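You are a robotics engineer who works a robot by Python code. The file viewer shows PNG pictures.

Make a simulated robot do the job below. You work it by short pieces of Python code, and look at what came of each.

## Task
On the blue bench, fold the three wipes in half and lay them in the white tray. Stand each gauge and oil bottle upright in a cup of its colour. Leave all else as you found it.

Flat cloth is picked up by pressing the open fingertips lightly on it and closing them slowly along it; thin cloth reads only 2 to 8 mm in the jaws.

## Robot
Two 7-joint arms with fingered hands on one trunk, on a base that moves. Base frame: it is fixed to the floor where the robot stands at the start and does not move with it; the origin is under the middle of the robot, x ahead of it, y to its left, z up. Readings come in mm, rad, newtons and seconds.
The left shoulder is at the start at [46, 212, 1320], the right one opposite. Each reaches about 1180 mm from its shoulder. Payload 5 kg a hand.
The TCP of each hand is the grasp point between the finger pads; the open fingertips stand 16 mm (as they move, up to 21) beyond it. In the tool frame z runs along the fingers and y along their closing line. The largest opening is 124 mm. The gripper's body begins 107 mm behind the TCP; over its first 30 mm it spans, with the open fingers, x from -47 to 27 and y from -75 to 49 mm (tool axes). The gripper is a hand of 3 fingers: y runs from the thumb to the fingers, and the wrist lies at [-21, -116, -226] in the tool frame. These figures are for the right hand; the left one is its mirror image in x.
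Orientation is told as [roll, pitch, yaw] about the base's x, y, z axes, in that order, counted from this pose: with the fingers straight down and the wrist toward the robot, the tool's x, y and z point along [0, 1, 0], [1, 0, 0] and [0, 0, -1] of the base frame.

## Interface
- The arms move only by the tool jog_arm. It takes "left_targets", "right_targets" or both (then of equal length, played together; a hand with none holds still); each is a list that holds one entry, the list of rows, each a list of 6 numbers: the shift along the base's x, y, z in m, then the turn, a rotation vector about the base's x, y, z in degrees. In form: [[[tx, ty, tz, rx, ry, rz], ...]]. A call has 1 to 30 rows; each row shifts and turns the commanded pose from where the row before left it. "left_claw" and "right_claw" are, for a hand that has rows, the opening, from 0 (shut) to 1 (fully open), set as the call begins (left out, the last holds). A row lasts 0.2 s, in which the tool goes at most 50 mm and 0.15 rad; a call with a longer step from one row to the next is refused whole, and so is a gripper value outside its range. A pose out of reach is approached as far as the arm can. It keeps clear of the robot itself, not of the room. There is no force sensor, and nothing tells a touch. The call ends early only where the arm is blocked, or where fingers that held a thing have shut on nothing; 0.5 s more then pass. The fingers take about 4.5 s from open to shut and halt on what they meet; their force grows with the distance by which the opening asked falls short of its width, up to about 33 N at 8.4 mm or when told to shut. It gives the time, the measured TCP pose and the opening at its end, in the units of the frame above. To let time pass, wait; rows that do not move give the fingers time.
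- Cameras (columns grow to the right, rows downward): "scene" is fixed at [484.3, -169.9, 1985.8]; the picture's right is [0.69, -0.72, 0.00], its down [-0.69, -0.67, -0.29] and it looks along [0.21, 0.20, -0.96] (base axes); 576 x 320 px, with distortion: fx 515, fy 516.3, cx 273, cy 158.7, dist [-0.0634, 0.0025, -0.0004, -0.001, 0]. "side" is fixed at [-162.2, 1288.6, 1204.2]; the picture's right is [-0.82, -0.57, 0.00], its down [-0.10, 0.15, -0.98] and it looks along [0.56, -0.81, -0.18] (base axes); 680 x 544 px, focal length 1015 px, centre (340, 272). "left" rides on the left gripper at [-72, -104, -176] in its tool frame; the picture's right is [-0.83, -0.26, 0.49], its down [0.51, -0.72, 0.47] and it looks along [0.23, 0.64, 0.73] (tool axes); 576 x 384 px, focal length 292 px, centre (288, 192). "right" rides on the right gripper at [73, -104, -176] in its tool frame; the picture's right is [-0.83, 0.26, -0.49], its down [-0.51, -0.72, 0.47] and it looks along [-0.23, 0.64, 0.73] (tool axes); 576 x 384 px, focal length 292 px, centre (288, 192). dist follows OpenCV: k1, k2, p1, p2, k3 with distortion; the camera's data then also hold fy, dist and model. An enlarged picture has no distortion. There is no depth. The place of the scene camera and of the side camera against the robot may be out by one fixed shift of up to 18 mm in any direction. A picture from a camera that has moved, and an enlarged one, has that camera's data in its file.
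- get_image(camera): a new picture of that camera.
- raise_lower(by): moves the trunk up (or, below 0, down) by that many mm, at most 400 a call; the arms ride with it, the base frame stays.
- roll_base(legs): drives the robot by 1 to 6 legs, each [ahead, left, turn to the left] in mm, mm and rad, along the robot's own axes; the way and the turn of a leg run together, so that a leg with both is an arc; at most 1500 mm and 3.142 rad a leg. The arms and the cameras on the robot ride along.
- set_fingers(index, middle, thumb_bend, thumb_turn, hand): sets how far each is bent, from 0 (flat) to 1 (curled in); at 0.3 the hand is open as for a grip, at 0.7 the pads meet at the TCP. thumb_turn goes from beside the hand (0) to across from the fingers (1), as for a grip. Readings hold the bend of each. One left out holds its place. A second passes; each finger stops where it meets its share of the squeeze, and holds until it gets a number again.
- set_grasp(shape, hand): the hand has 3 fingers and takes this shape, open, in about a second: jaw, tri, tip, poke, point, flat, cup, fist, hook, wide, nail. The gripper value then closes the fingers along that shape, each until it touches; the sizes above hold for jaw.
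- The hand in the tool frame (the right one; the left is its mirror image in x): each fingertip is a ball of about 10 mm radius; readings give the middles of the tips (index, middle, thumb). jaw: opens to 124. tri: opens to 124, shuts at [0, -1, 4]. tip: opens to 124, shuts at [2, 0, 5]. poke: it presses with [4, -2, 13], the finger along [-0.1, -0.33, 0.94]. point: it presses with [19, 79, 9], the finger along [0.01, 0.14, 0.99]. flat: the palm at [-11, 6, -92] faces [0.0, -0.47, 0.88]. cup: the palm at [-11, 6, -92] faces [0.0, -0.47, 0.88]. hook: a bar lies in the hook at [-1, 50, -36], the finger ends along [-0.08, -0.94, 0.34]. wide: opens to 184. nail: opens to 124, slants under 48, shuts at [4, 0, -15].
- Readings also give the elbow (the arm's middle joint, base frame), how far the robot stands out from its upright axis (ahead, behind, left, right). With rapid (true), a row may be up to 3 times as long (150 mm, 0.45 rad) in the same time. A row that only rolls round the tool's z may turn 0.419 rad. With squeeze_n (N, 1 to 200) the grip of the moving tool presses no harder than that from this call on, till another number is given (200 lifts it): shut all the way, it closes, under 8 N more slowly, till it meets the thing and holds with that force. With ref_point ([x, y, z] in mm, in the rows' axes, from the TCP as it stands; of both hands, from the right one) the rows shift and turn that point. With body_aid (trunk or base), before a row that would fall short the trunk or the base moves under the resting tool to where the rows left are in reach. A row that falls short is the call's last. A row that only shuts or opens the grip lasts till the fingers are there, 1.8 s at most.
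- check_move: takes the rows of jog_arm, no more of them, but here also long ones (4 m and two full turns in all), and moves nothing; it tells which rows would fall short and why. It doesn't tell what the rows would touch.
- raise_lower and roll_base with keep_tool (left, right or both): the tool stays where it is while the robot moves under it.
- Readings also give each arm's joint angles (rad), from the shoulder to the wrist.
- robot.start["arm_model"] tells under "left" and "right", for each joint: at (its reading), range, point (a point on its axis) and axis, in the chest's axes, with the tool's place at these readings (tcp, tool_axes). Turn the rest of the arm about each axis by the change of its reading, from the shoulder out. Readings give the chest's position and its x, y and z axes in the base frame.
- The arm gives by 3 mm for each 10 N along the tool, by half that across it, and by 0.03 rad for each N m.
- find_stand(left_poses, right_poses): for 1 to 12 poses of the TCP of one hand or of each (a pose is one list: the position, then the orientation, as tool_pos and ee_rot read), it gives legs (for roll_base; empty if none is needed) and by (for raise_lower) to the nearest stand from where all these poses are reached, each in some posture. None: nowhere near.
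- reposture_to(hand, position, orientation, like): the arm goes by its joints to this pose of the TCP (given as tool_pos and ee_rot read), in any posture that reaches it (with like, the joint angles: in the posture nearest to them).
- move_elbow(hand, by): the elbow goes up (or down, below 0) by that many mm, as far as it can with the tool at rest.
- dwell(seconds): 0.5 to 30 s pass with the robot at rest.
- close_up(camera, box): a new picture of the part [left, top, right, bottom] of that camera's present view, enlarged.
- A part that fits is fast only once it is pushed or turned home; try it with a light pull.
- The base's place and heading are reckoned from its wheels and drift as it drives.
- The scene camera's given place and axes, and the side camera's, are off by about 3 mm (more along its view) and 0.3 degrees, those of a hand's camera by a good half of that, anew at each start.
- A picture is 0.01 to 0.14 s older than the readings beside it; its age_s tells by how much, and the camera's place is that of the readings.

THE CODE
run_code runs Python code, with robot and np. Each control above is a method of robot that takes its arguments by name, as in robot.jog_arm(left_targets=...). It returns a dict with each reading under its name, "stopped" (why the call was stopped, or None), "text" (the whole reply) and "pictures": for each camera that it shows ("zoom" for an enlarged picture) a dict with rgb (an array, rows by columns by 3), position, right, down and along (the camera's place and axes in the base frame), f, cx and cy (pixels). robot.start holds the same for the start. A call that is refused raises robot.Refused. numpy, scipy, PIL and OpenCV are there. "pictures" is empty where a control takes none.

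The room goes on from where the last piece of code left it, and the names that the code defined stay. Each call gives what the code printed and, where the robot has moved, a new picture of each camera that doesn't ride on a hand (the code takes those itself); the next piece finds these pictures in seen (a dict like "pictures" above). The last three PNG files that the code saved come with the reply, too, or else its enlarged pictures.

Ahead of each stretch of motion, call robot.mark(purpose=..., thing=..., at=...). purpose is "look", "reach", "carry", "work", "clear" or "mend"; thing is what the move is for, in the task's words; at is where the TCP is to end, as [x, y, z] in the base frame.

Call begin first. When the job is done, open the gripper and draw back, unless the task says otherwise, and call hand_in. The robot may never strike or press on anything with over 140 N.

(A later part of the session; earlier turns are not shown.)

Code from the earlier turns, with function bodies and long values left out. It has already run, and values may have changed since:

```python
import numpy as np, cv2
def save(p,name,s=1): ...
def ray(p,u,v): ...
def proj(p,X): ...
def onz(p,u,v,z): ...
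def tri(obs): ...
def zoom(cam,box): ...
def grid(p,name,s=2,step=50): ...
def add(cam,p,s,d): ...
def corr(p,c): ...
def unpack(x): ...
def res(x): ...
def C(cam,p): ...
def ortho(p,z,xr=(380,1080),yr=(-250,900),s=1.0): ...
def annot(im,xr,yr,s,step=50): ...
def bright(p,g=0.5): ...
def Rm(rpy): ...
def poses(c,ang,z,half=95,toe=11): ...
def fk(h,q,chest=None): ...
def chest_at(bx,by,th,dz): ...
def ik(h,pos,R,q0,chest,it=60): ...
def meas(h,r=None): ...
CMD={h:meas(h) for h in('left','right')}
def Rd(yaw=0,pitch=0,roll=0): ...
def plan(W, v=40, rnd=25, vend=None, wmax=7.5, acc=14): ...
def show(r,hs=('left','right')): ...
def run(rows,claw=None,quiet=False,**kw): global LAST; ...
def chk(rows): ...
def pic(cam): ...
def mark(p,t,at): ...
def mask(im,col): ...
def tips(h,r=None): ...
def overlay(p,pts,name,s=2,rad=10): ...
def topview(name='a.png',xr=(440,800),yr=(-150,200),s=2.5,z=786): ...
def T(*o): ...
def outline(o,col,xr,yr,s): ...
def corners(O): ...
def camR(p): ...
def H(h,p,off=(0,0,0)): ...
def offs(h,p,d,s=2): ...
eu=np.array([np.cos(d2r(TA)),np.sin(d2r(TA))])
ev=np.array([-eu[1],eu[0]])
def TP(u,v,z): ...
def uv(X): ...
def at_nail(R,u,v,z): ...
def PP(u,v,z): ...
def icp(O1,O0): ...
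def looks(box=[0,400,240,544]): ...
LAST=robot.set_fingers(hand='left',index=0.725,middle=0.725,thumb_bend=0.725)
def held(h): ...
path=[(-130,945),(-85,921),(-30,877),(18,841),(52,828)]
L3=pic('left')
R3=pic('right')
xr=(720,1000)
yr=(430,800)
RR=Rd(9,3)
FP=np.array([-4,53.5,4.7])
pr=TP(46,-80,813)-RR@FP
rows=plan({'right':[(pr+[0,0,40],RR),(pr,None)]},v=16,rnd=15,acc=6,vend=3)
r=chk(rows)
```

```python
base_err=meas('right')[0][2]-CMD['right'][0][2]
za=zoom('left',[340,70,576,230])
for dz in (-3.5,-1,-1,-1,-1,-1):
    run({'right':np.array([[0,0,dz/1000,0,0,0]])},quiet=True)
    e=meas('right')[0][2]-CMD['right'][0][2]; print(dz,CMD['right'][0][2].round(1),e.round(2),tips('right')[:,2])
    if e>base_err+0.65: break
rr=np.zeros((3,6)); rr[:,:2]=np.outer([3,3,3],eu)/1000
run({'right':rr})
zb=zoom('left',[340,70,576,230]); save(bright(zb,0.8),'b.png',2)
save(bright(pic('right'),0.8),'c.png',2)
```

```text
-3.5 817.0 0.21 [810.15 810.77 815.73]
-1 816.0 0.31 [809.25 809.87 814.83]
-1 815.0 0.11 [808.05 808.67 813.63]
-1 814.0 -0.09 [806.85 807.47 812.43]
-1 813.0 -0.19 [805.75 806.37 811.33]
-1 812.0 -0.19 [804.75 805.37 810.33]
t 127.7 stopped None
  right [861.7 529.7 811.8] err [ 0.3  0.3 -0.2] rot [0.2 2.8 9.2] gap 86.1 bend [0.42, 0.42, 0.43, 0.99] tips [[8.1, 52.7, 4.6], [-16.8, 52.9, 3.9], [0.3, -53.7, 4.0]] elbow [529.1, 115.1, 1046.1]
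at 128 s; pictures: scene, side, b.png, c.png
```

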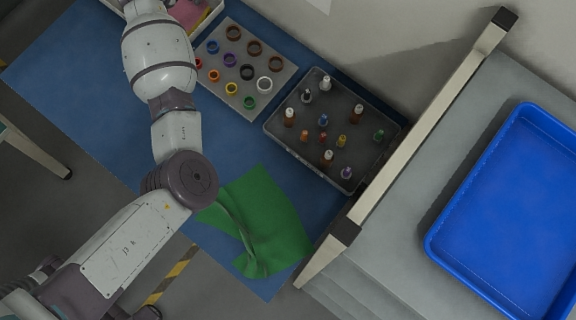

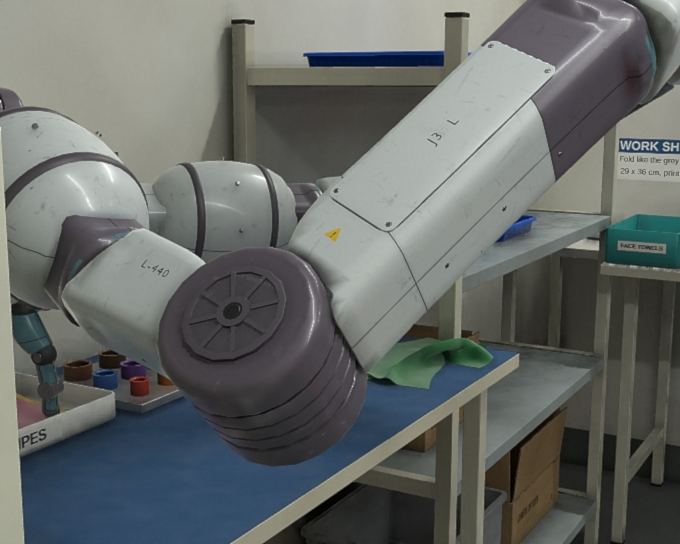

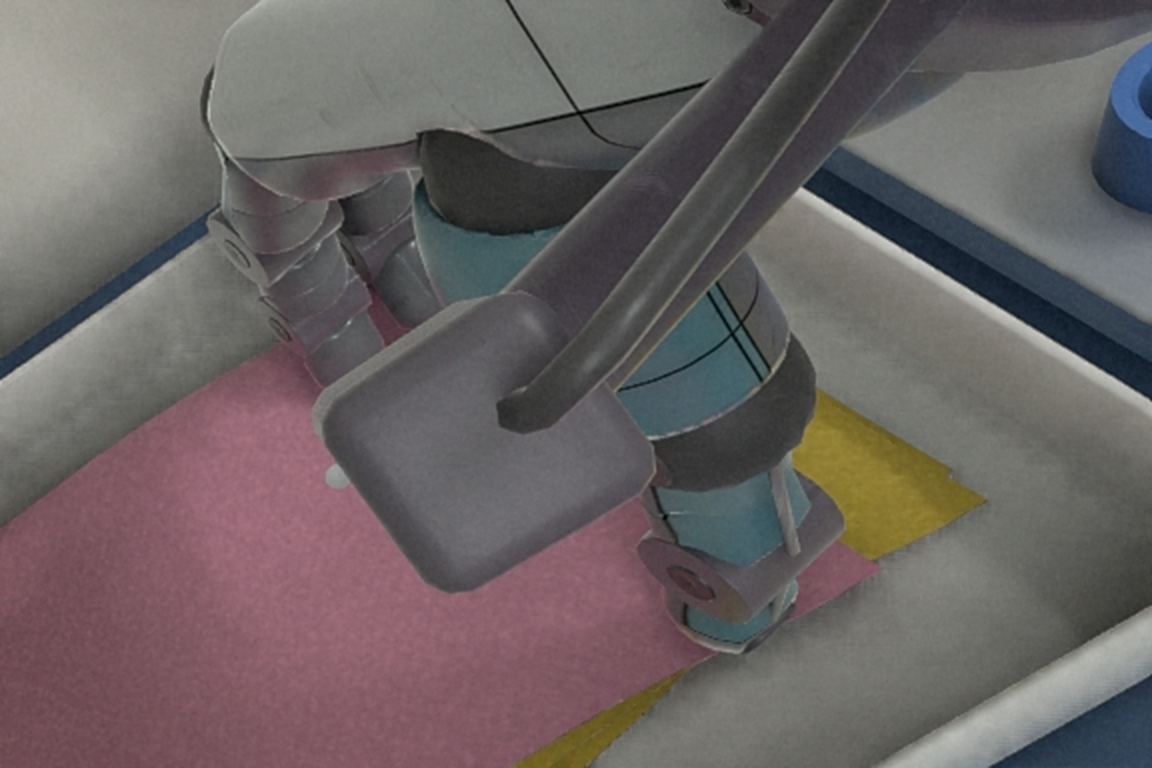

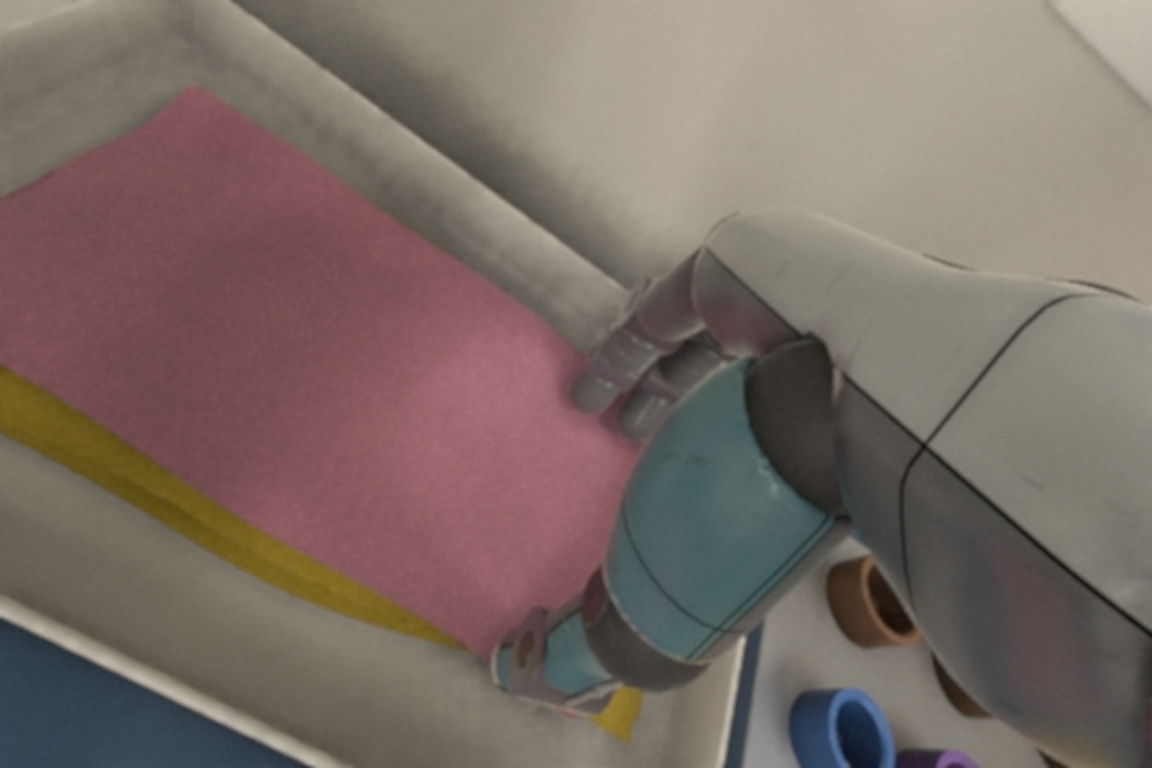

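```python
xr=(770,980);yr=(450,680)
a=annot(bright(ortho(H('left',za),795,xr,yr,3),.8),xr,yr,3,25); b=annot(bright(ortho(H('left',zb),795,xr,yr,3),.8),xr,yr,3,25)
save(np.hstack([a,b]),'a.png')
save(bright(zoom('scene',[140,0,240,60]),.7),'b.png',2)
```

```text
at 128 s; pictures: a.png, b.png
```

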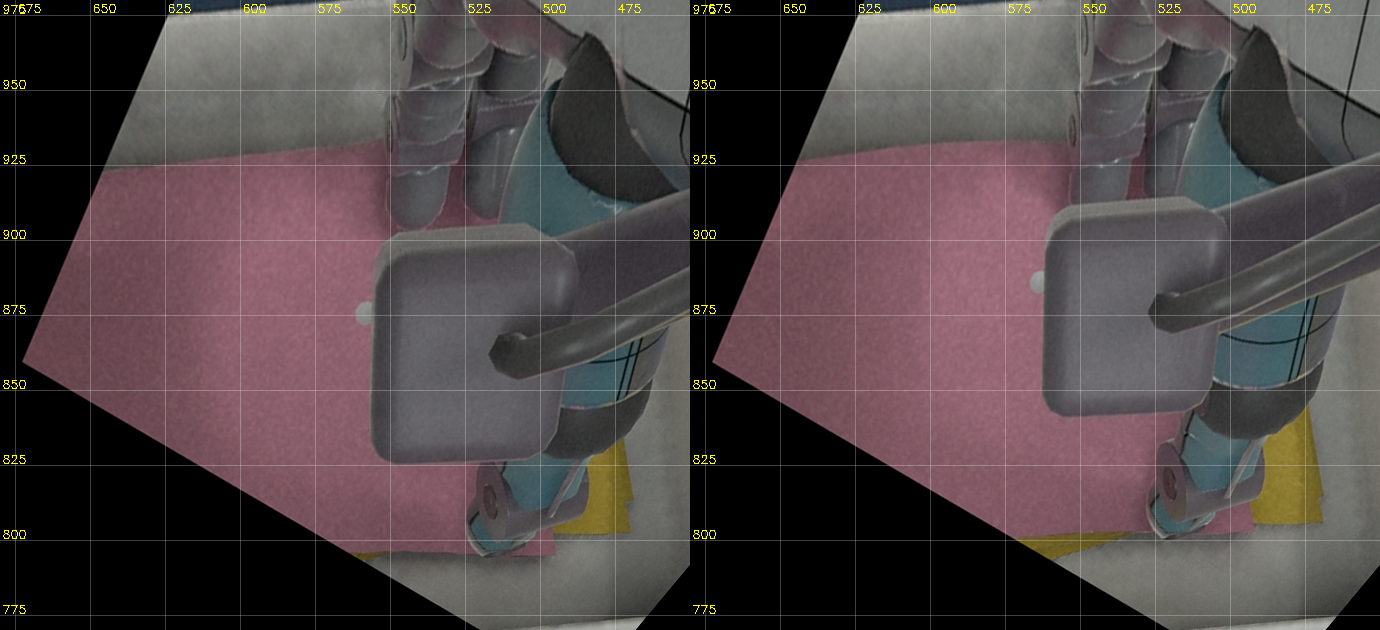

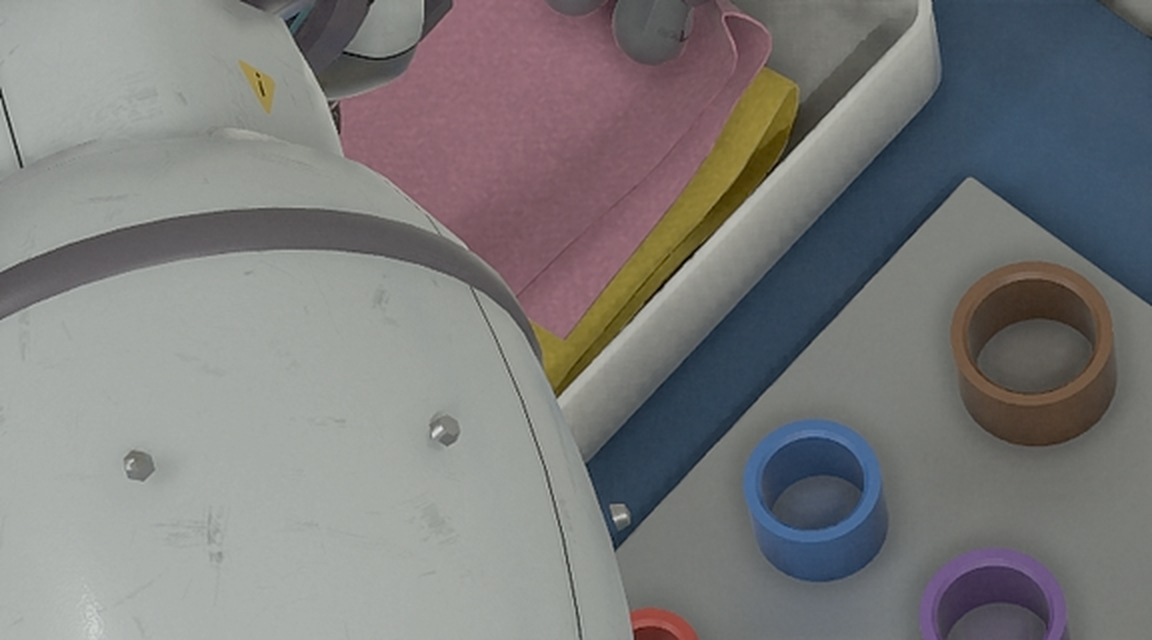

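```python
zs=zoom('scene',[140,0,240,60]); print('lower corner',onz(C('scene',zs),283,170,794))
rr=np.zeros((5,6)); rr[:,:2]=np.outer([2,3.5,4,3.5,2],eu-0.15*ev)/1000; rr[0,2]=0.0012
run({'right':rr})
zb=zoom('left',[340,70,576,230]); save(annot(bright(ortho(H('left',zb),795,xr,yr,3),.8),xr,yr,3,25),'a.png')
zs=zoom('scene',[140,0,240,60]); save(annot(bright(ortho(C('scene',zs),794,xr,yr,3),.7),xr,yr,3,25),'b.png')
save(bright(pic('right'),0.8),'c.png',2)
```

```text
lower corner [842.22 477.62 794.  ]
t 129.1 stopped None
  right [877.1 529.7 813.8] err [0.6 1.1 0.6] rot [0.2 2.8 9.2] gap 86.1 bend [0.42, 0.42, 0.43, 0.99] tips [[8.1, 52.7, 4.6], [-16.8, 52.9, 3.9], [0.3, -53.7, 4.0]] elbow [531.9, 122.1, 1053.0]
at 129 s; pictures: scene, side, a.png, b.png, c.png
```

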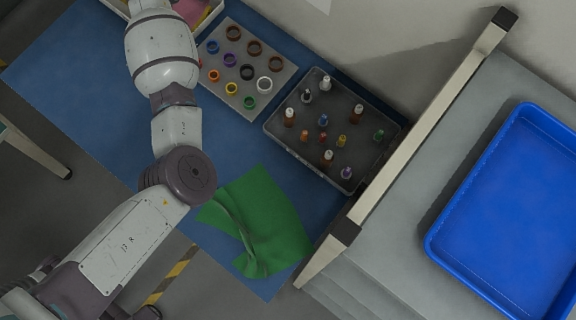

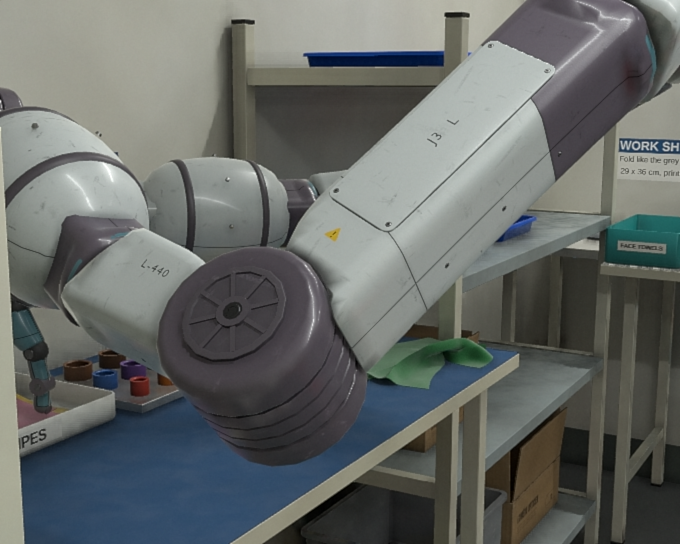

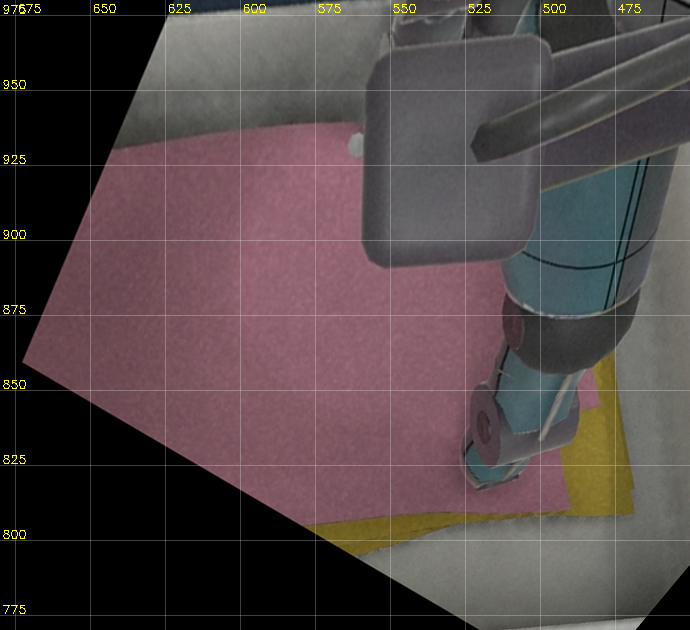

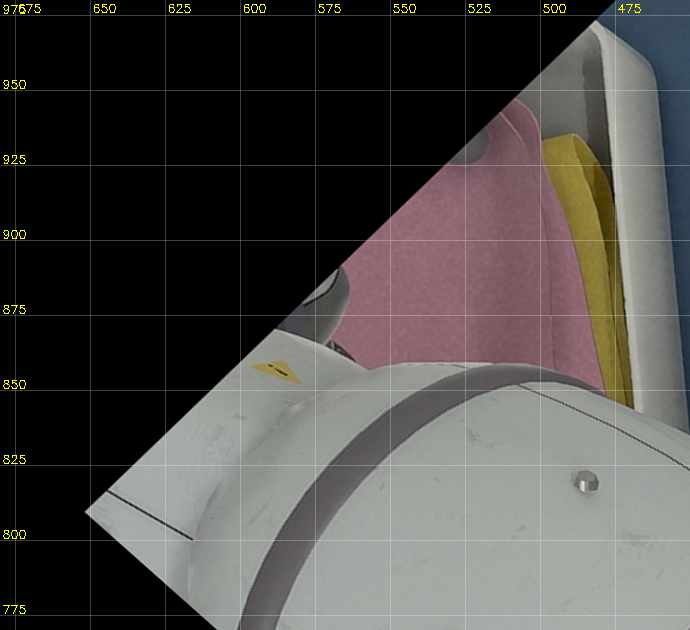

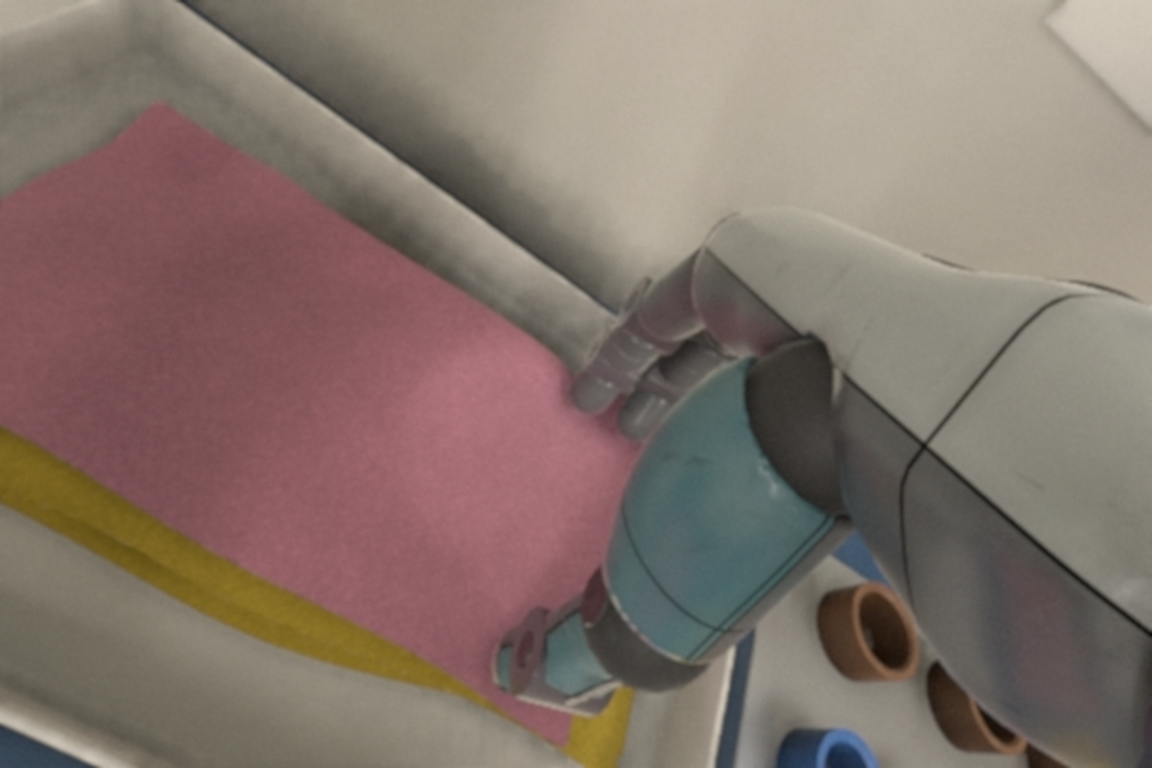

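```python
import inspect
o=topview('a.png',xr=(440,800),yr=(-200,300),s=2.2)
sd=pic('side'); save(sd,'b.png',1.5)
sc=pic('scene'); save(sc,'c.png',2)
print({k:v for k,v in LAST.items() if k not in('pictures','text')})
```

```text
{'stopped': None, 'time_s': 129.1, 'left_tool_pos': [783.4, 686.0, 935.0], 'left_ee_rot': [0.003, 0.005, -0.002], 'left_finger_gap': 24.3, 'left_shape': 'jaw', 'left_bend': [0.62, 0.62, 0.62, 1.0], 'left_fingertips': [[-8.4, 22.0, 5.0], [14.5, 21.8, 5.3], [0.1, -22.8, 4.7]], 'left_joint angles': [0.84, 0.717, -0.332, 1.723, 0.707, -1.333, 0.23], 'left_elbow': [256.0, 781.0, 1017.0], 'right_tool_pos': [877.1, 529.7, 813.8], 'right_ee_rot': [0.003, 0.049, 0.161], 'right_finger_gap': 86.1, 'right_shape': 'jaw', 'right_bend': [0.42, 0.42, 0.43, 0.99], 'right_fingertips': [[8.1, 52.7, 4.6], [-16.8, 52.9, 3.9], [0.3, -53.7, 4.0]], 'right_joint angles': [1.265, -0.014, -1.107, 1.065, 0.328, -1.237, 0.956], 'right_elbow': [531.9, 122.1, 1053.0], "right joints allow a turn about the tool's z of": [1.047, -1.571], 'trunk travel left (down, up)': [-506.0, 57.0], 'robot x, y, heading': [71.6, 232.5, 0.135], 'stands out': [930.0, 260.0, 610.0, 290.0], 'chest position': [97.8, 237.8, 1327.1], 'chest axes': [[0.9397, 0.1271, -0.3175], [-0.134, 0.991, 0.0], [0.3147, 0.0426, 0.9482]]}
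at 129 s; pictures: a.png, b.png, c.png
```

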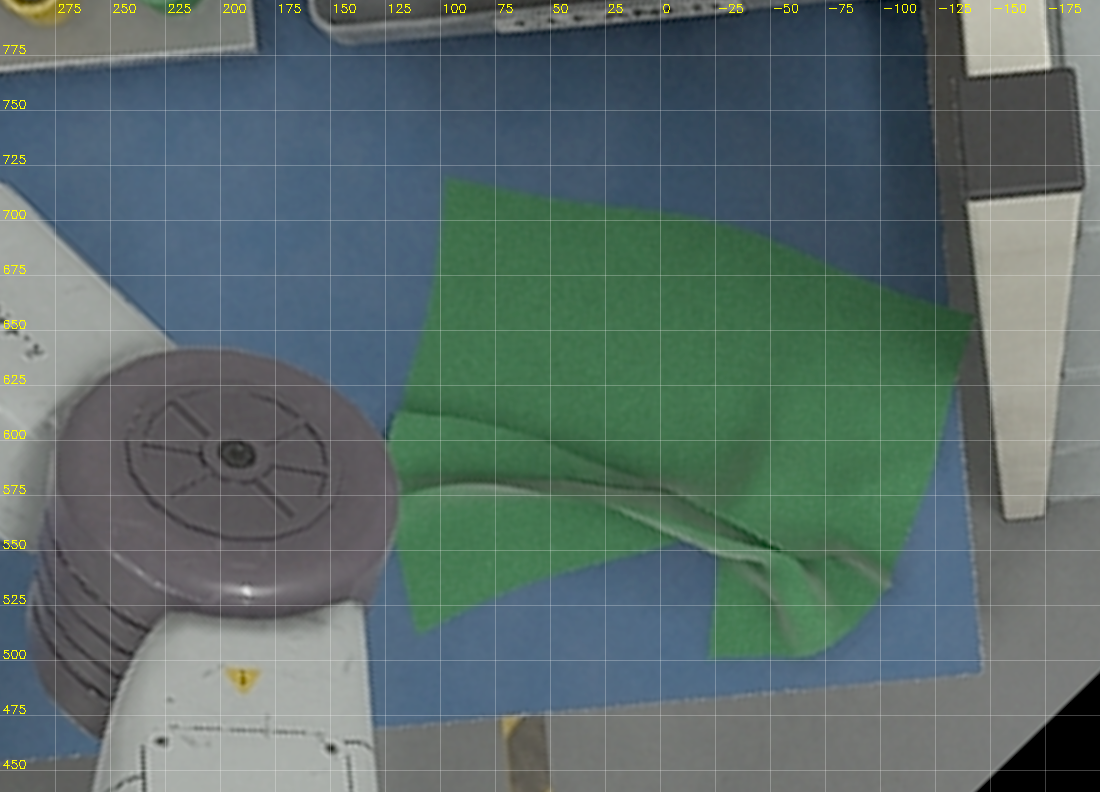

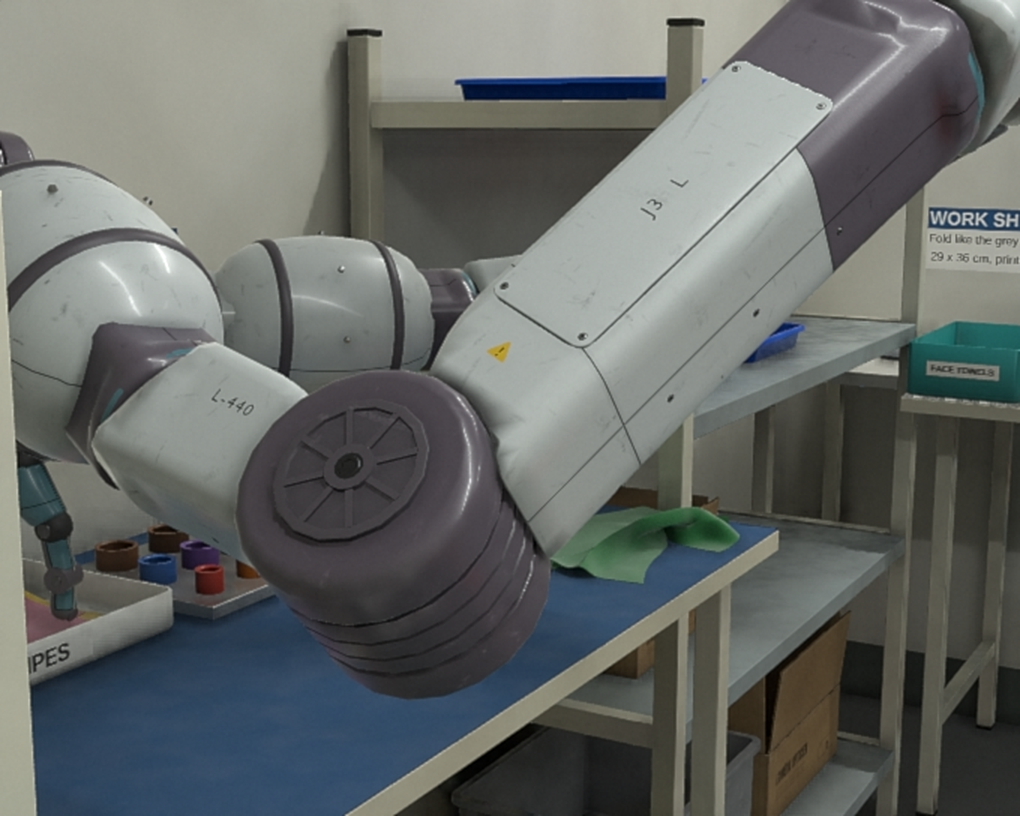

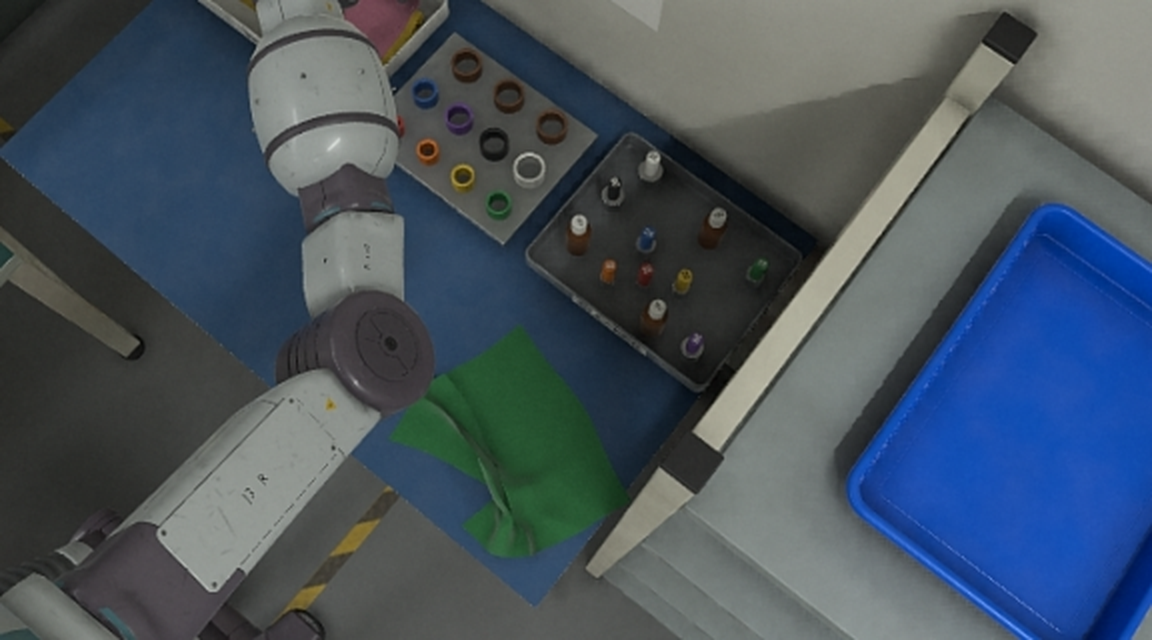

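```python
pl=pic('left'); pr=pic('right')
save(bright(pl,0.8),'a.png',2); save(bright(pr,0.8),'b.png',2)
o=ortho(H('left',pl),795,(720,980),(420,790),3)
save(annot(bright(o,0.8),(720,980),(420,790),3,25),'c.png')
```

```text
at 129 s; pictures: a.png, b.png, c.png
```

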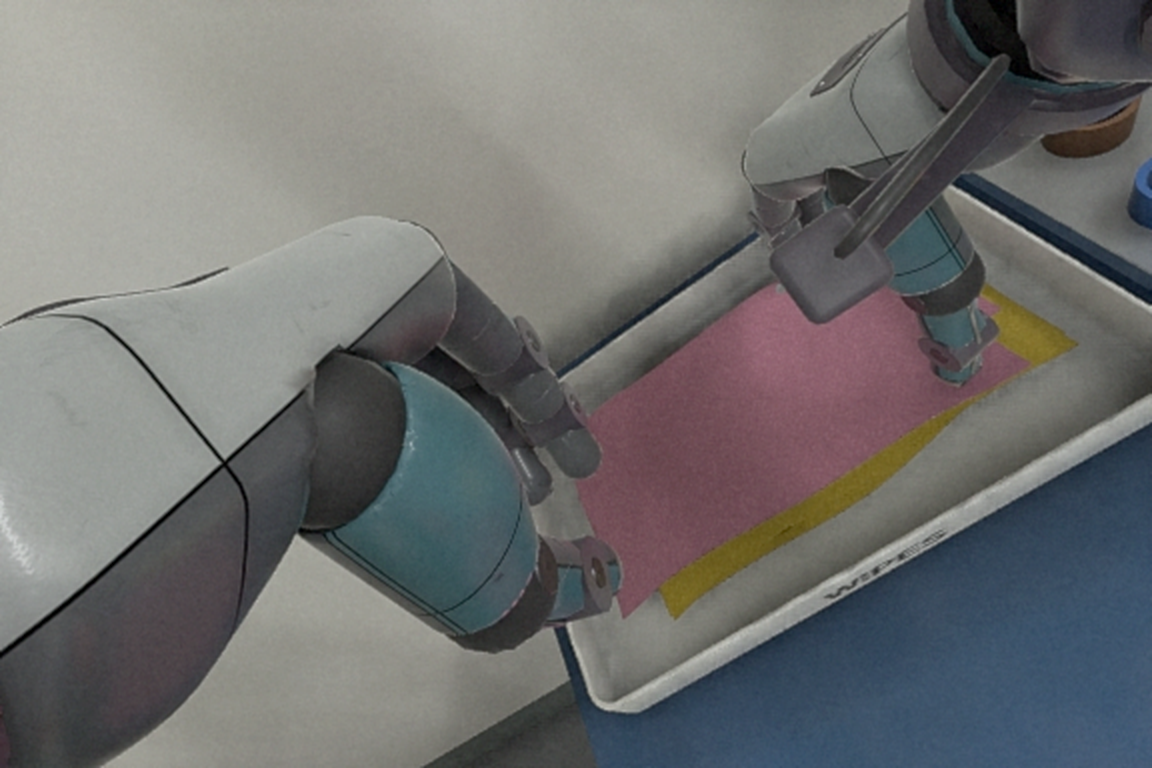

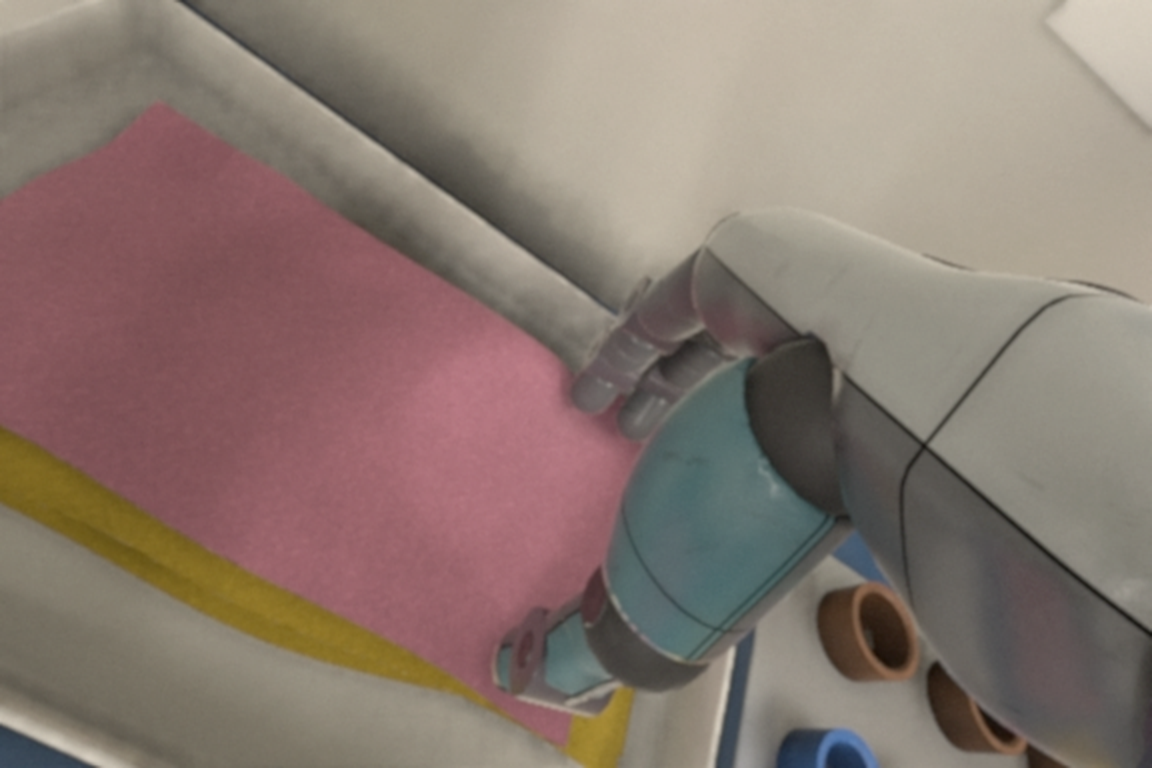

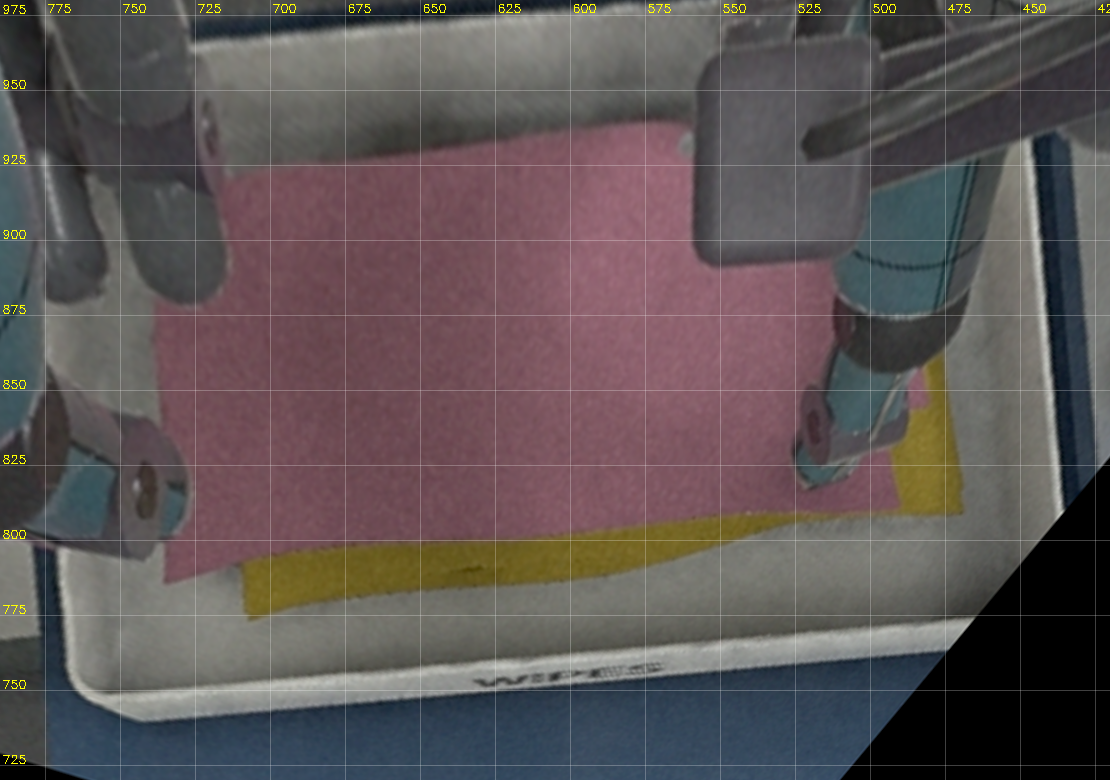

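```python
print(tips('right'), [uv(t) for t in tips('right')])
p0=CMD['right'][0].copy()
e3=lambda u,v,z: np.r_[u*eu+v*ev,z]
mark('mend','pink wipe',p0+e3(-17,4,0))
rows=plan({'right':[(p0+e3(0,0,8),None),(p0+e3(-17,4,8),None),(p0+e3(-17,4,0),None)]},v=10,rnd=6,acc=5)
print(rows['right'].round(4))
r=run(rows)
pl=pic('left'); pr=pic('right')
save(bright(zoom('left',[300,80,576,260]),0.8),'a.png',1.8); save(bright(zoom('right',[120,100,420,384]),0.8),'b.png',2)
save(bright(zoom('scene',[130,0,240,60]),0.8),'c.png',1.8)
```

```text
[[927.53 546.11 806.65]
 [931.75 521.57 807.26]
 [823.91 521.38 812.44]] [array([ 69.13, -68.96]), array([ 70.94, -93.8 ]), array([-36.4 , -83.47])]
[[-0.    0.    0.    0.    0.    0.  ]
 [-0.    0.    0.    0.    0.    0.  ]
 [-0.01  0.   -0.    0.    0.    0.  ]
 [-0.    0.   -0.    0.    0.    0.  ]
 [-0.    0.   -0.    0.    0.    0.  ]]
t 130.3 stopped None
  right [859.8 531.7 813.4] err [0.6 0.8 0.2] rot [0.2 2.7 9.2] gap 86.1 bend [0.42, 0.42, 0.43, 0.99] tips [[8.1, 52.7, 4.6], [-16.8, 52.9, 3.9], [0.3, -53.7, 4.0]] elbow [527.0, 115.9, 1044.1]
at 130 s; pictures: scene, side, a.png, b.png, c.png
```

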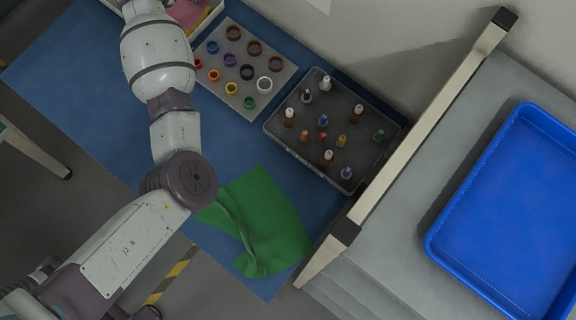

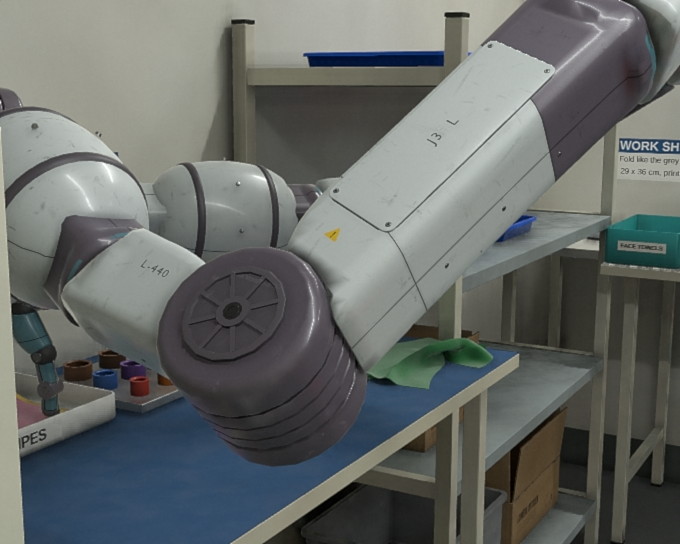

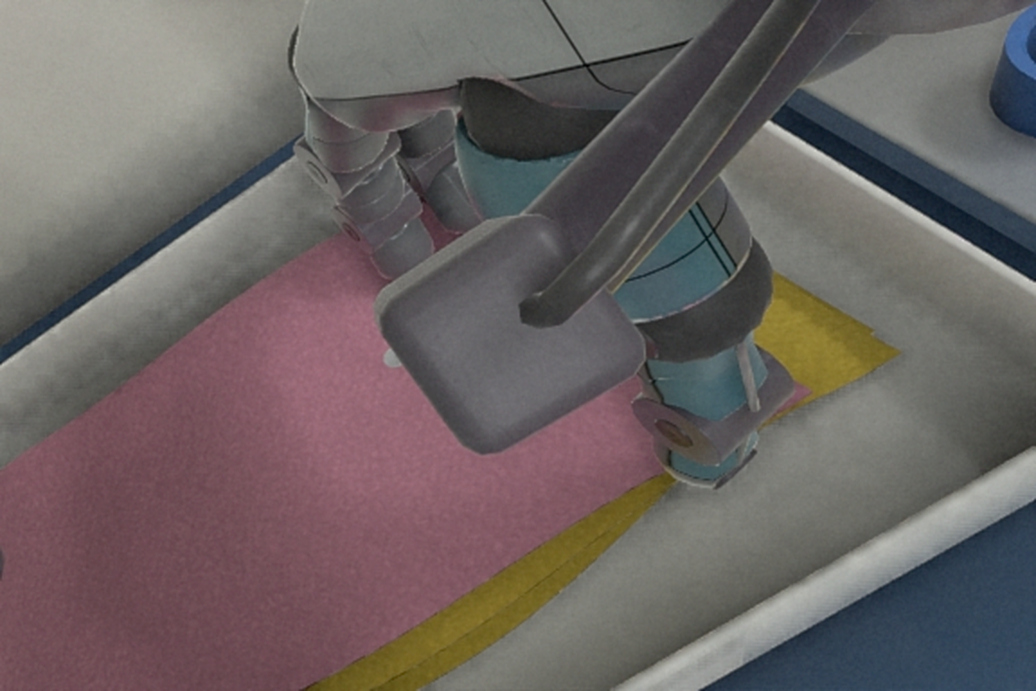

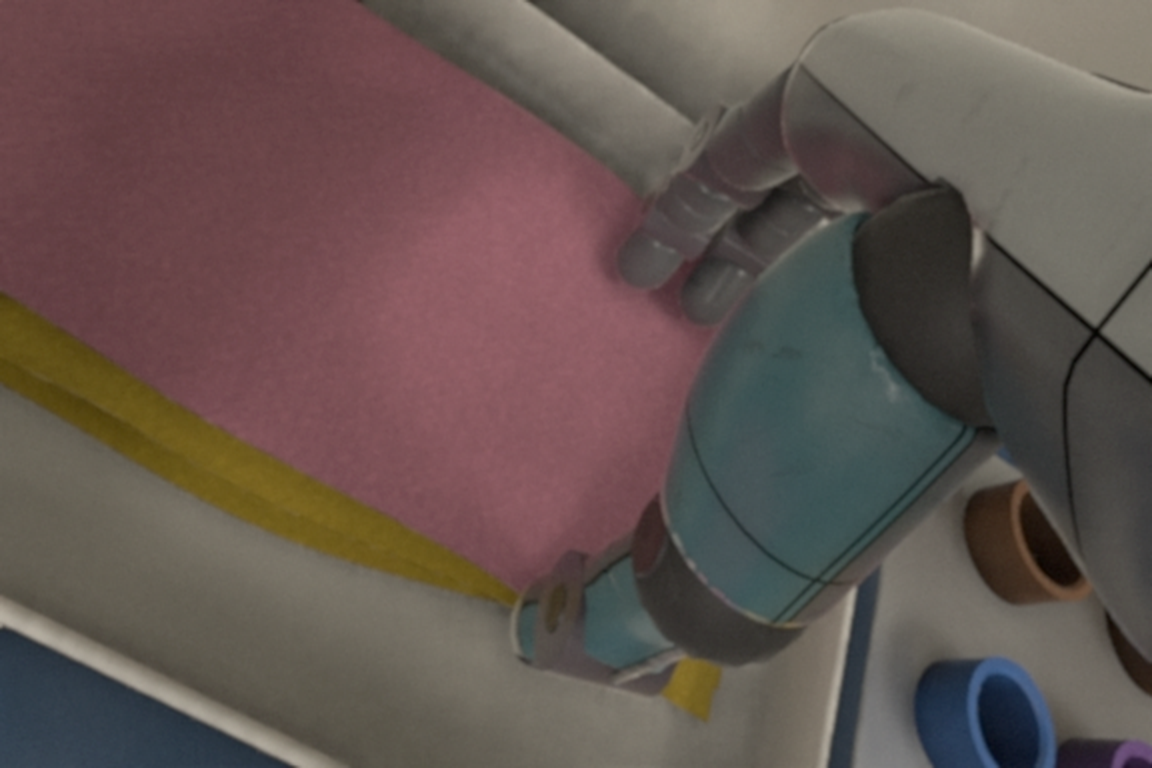

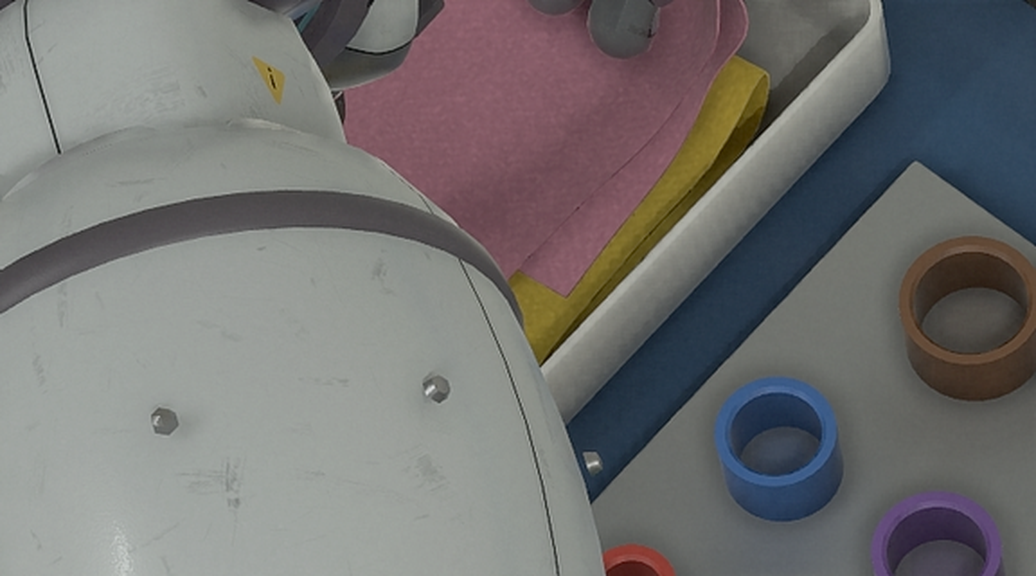

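```python
p0=CMD['right'][0].copy()
mark('mend','pink wipe',p0+e3(14,-7,0))
rows=plan({'right':[(p0+e3(14,-7,0),None)]},v=3.5,rnd=0,acc=3)
r=run(rows)
pl=pic('left')
save(bright(zoom('left',[300,80,576,260]),0.8),'a.png',1.8)
save(bright(zoom('scene',[130,0,240,60]),0.8),'c.png',1.8)
o=ortho(H('left',pl),795,(720,980),(420,790),3)
save(annot(bright(o,0.8),(720,980),(420,790),3,25),'b.png')
```

```text
t 131.6 stopped None
  right [874.  525.8 813.1] err [ 0.2  0.5 -0.1] rot [0.2 2.8 9.2] gap 86.1 bend [0.42, 0.42, 0.43, 0.99] tips [[8.1, 52.7, 4.6], [-16.8, 52.9, 3.9], [0.3, -53.7, 4.0]] elbow [529.9, 117.0, 1048.0]
at 132 s; pictures: scene, side, a.png, c.png, b.png
```

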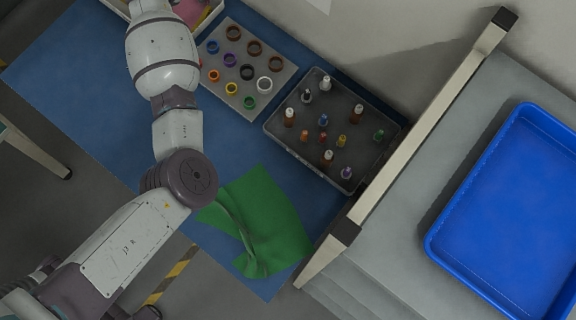

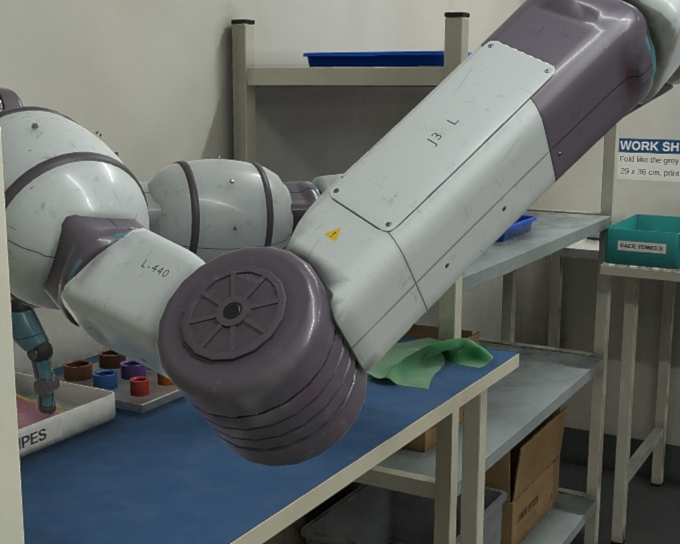

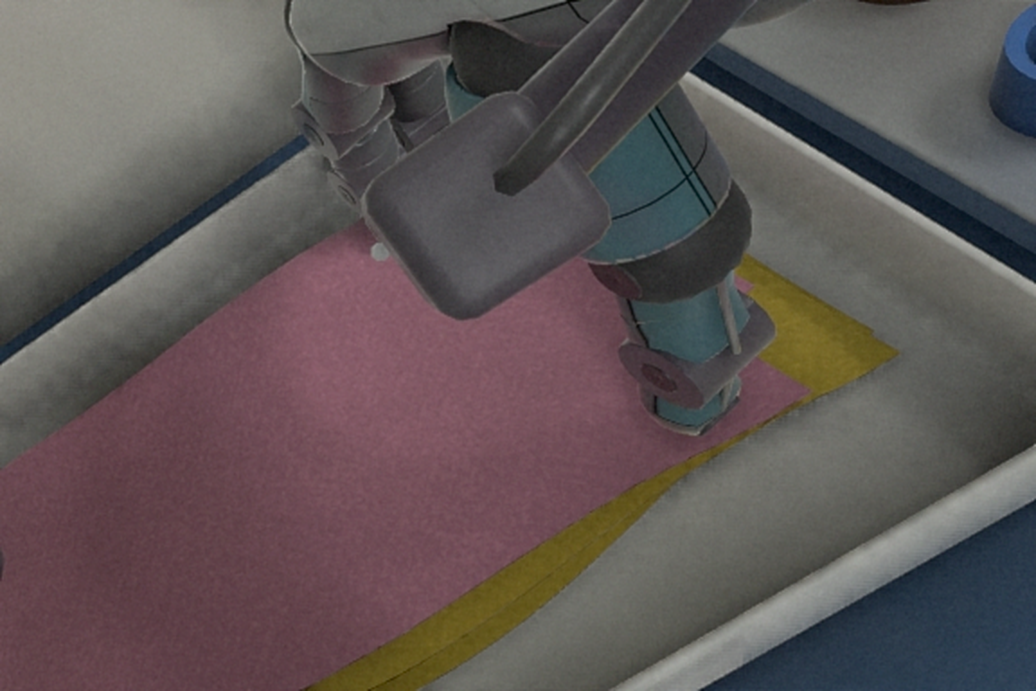

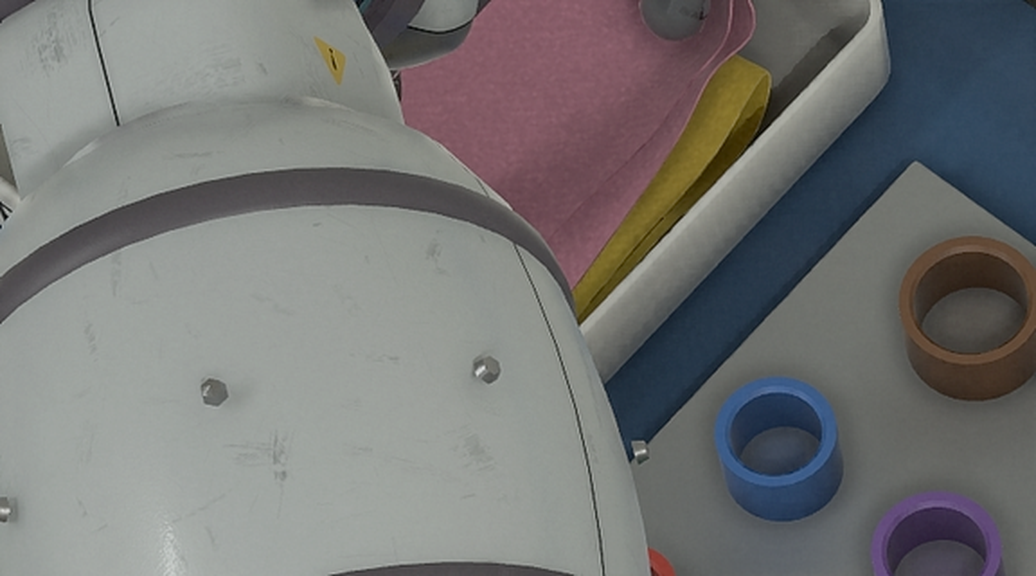

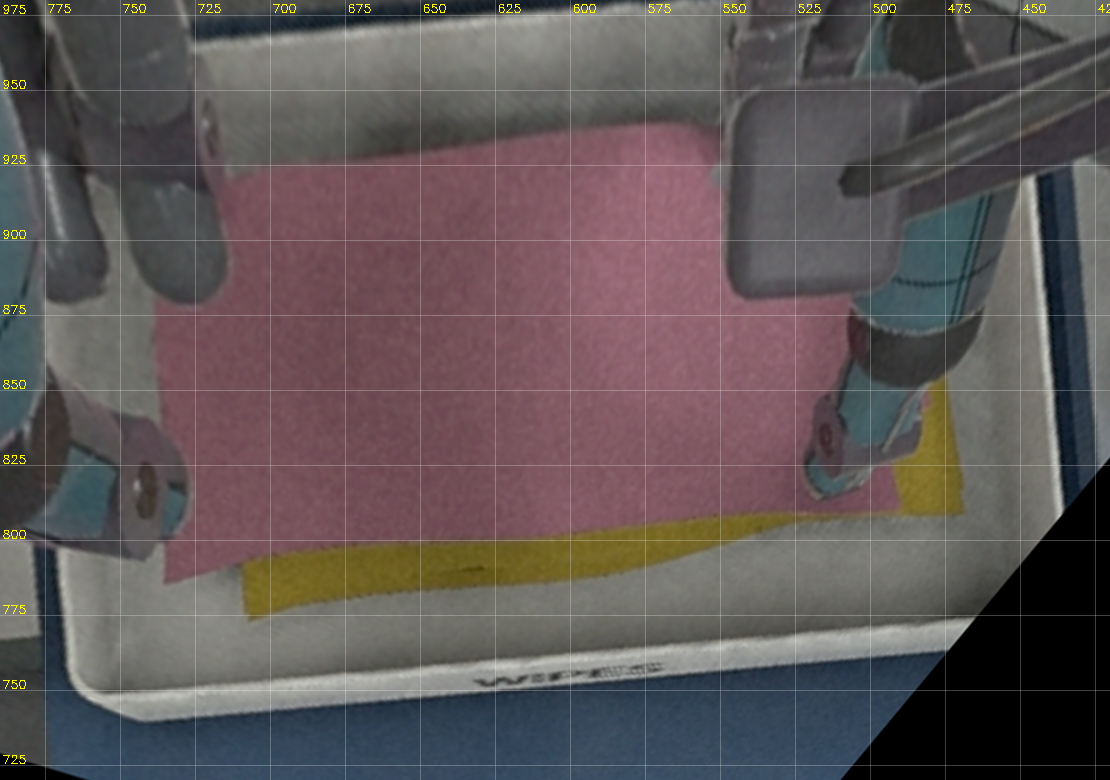

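```python
p0=CMD['right'][0].copy()
mark('mend','pink wipe',p0+e3(10,-5,-3))
rows=plan({'right':[(p0+e3(0,0,-3),None)]},v=2,rnd=0,acc=2)
r=run(rows)
save(bright(zoom('scene',[130,0,240,60]),0.8),'c.png',1.8)
print(tips('right'), [uv(t) for t in tips('right')])
```

```text
t 132.3 stopped None
  right [874.2 525.5 810.6] err [0.4 0.2 0.4] rot [0.2 2.8 9.2] gap 86.1 bend [0.42, 0.42, 0.43, 0.99] tips [[8.1, 52.7, 4.6], [-16.8, 52.9, 3.9], [0.3, -53.7, 4.0]] elbow [530.0, 117.9, 1048.0]
[[924.63 541.91 803.45]
 [928.85 517.37 804.06]
 [821.01 517.18 809.24]] [array([ 65.84, -72.86]), array([ 67.64, -97.7 ]), array([-39.7 , -87.36])]
at 132 s; pictures: scene, side, c.png
```

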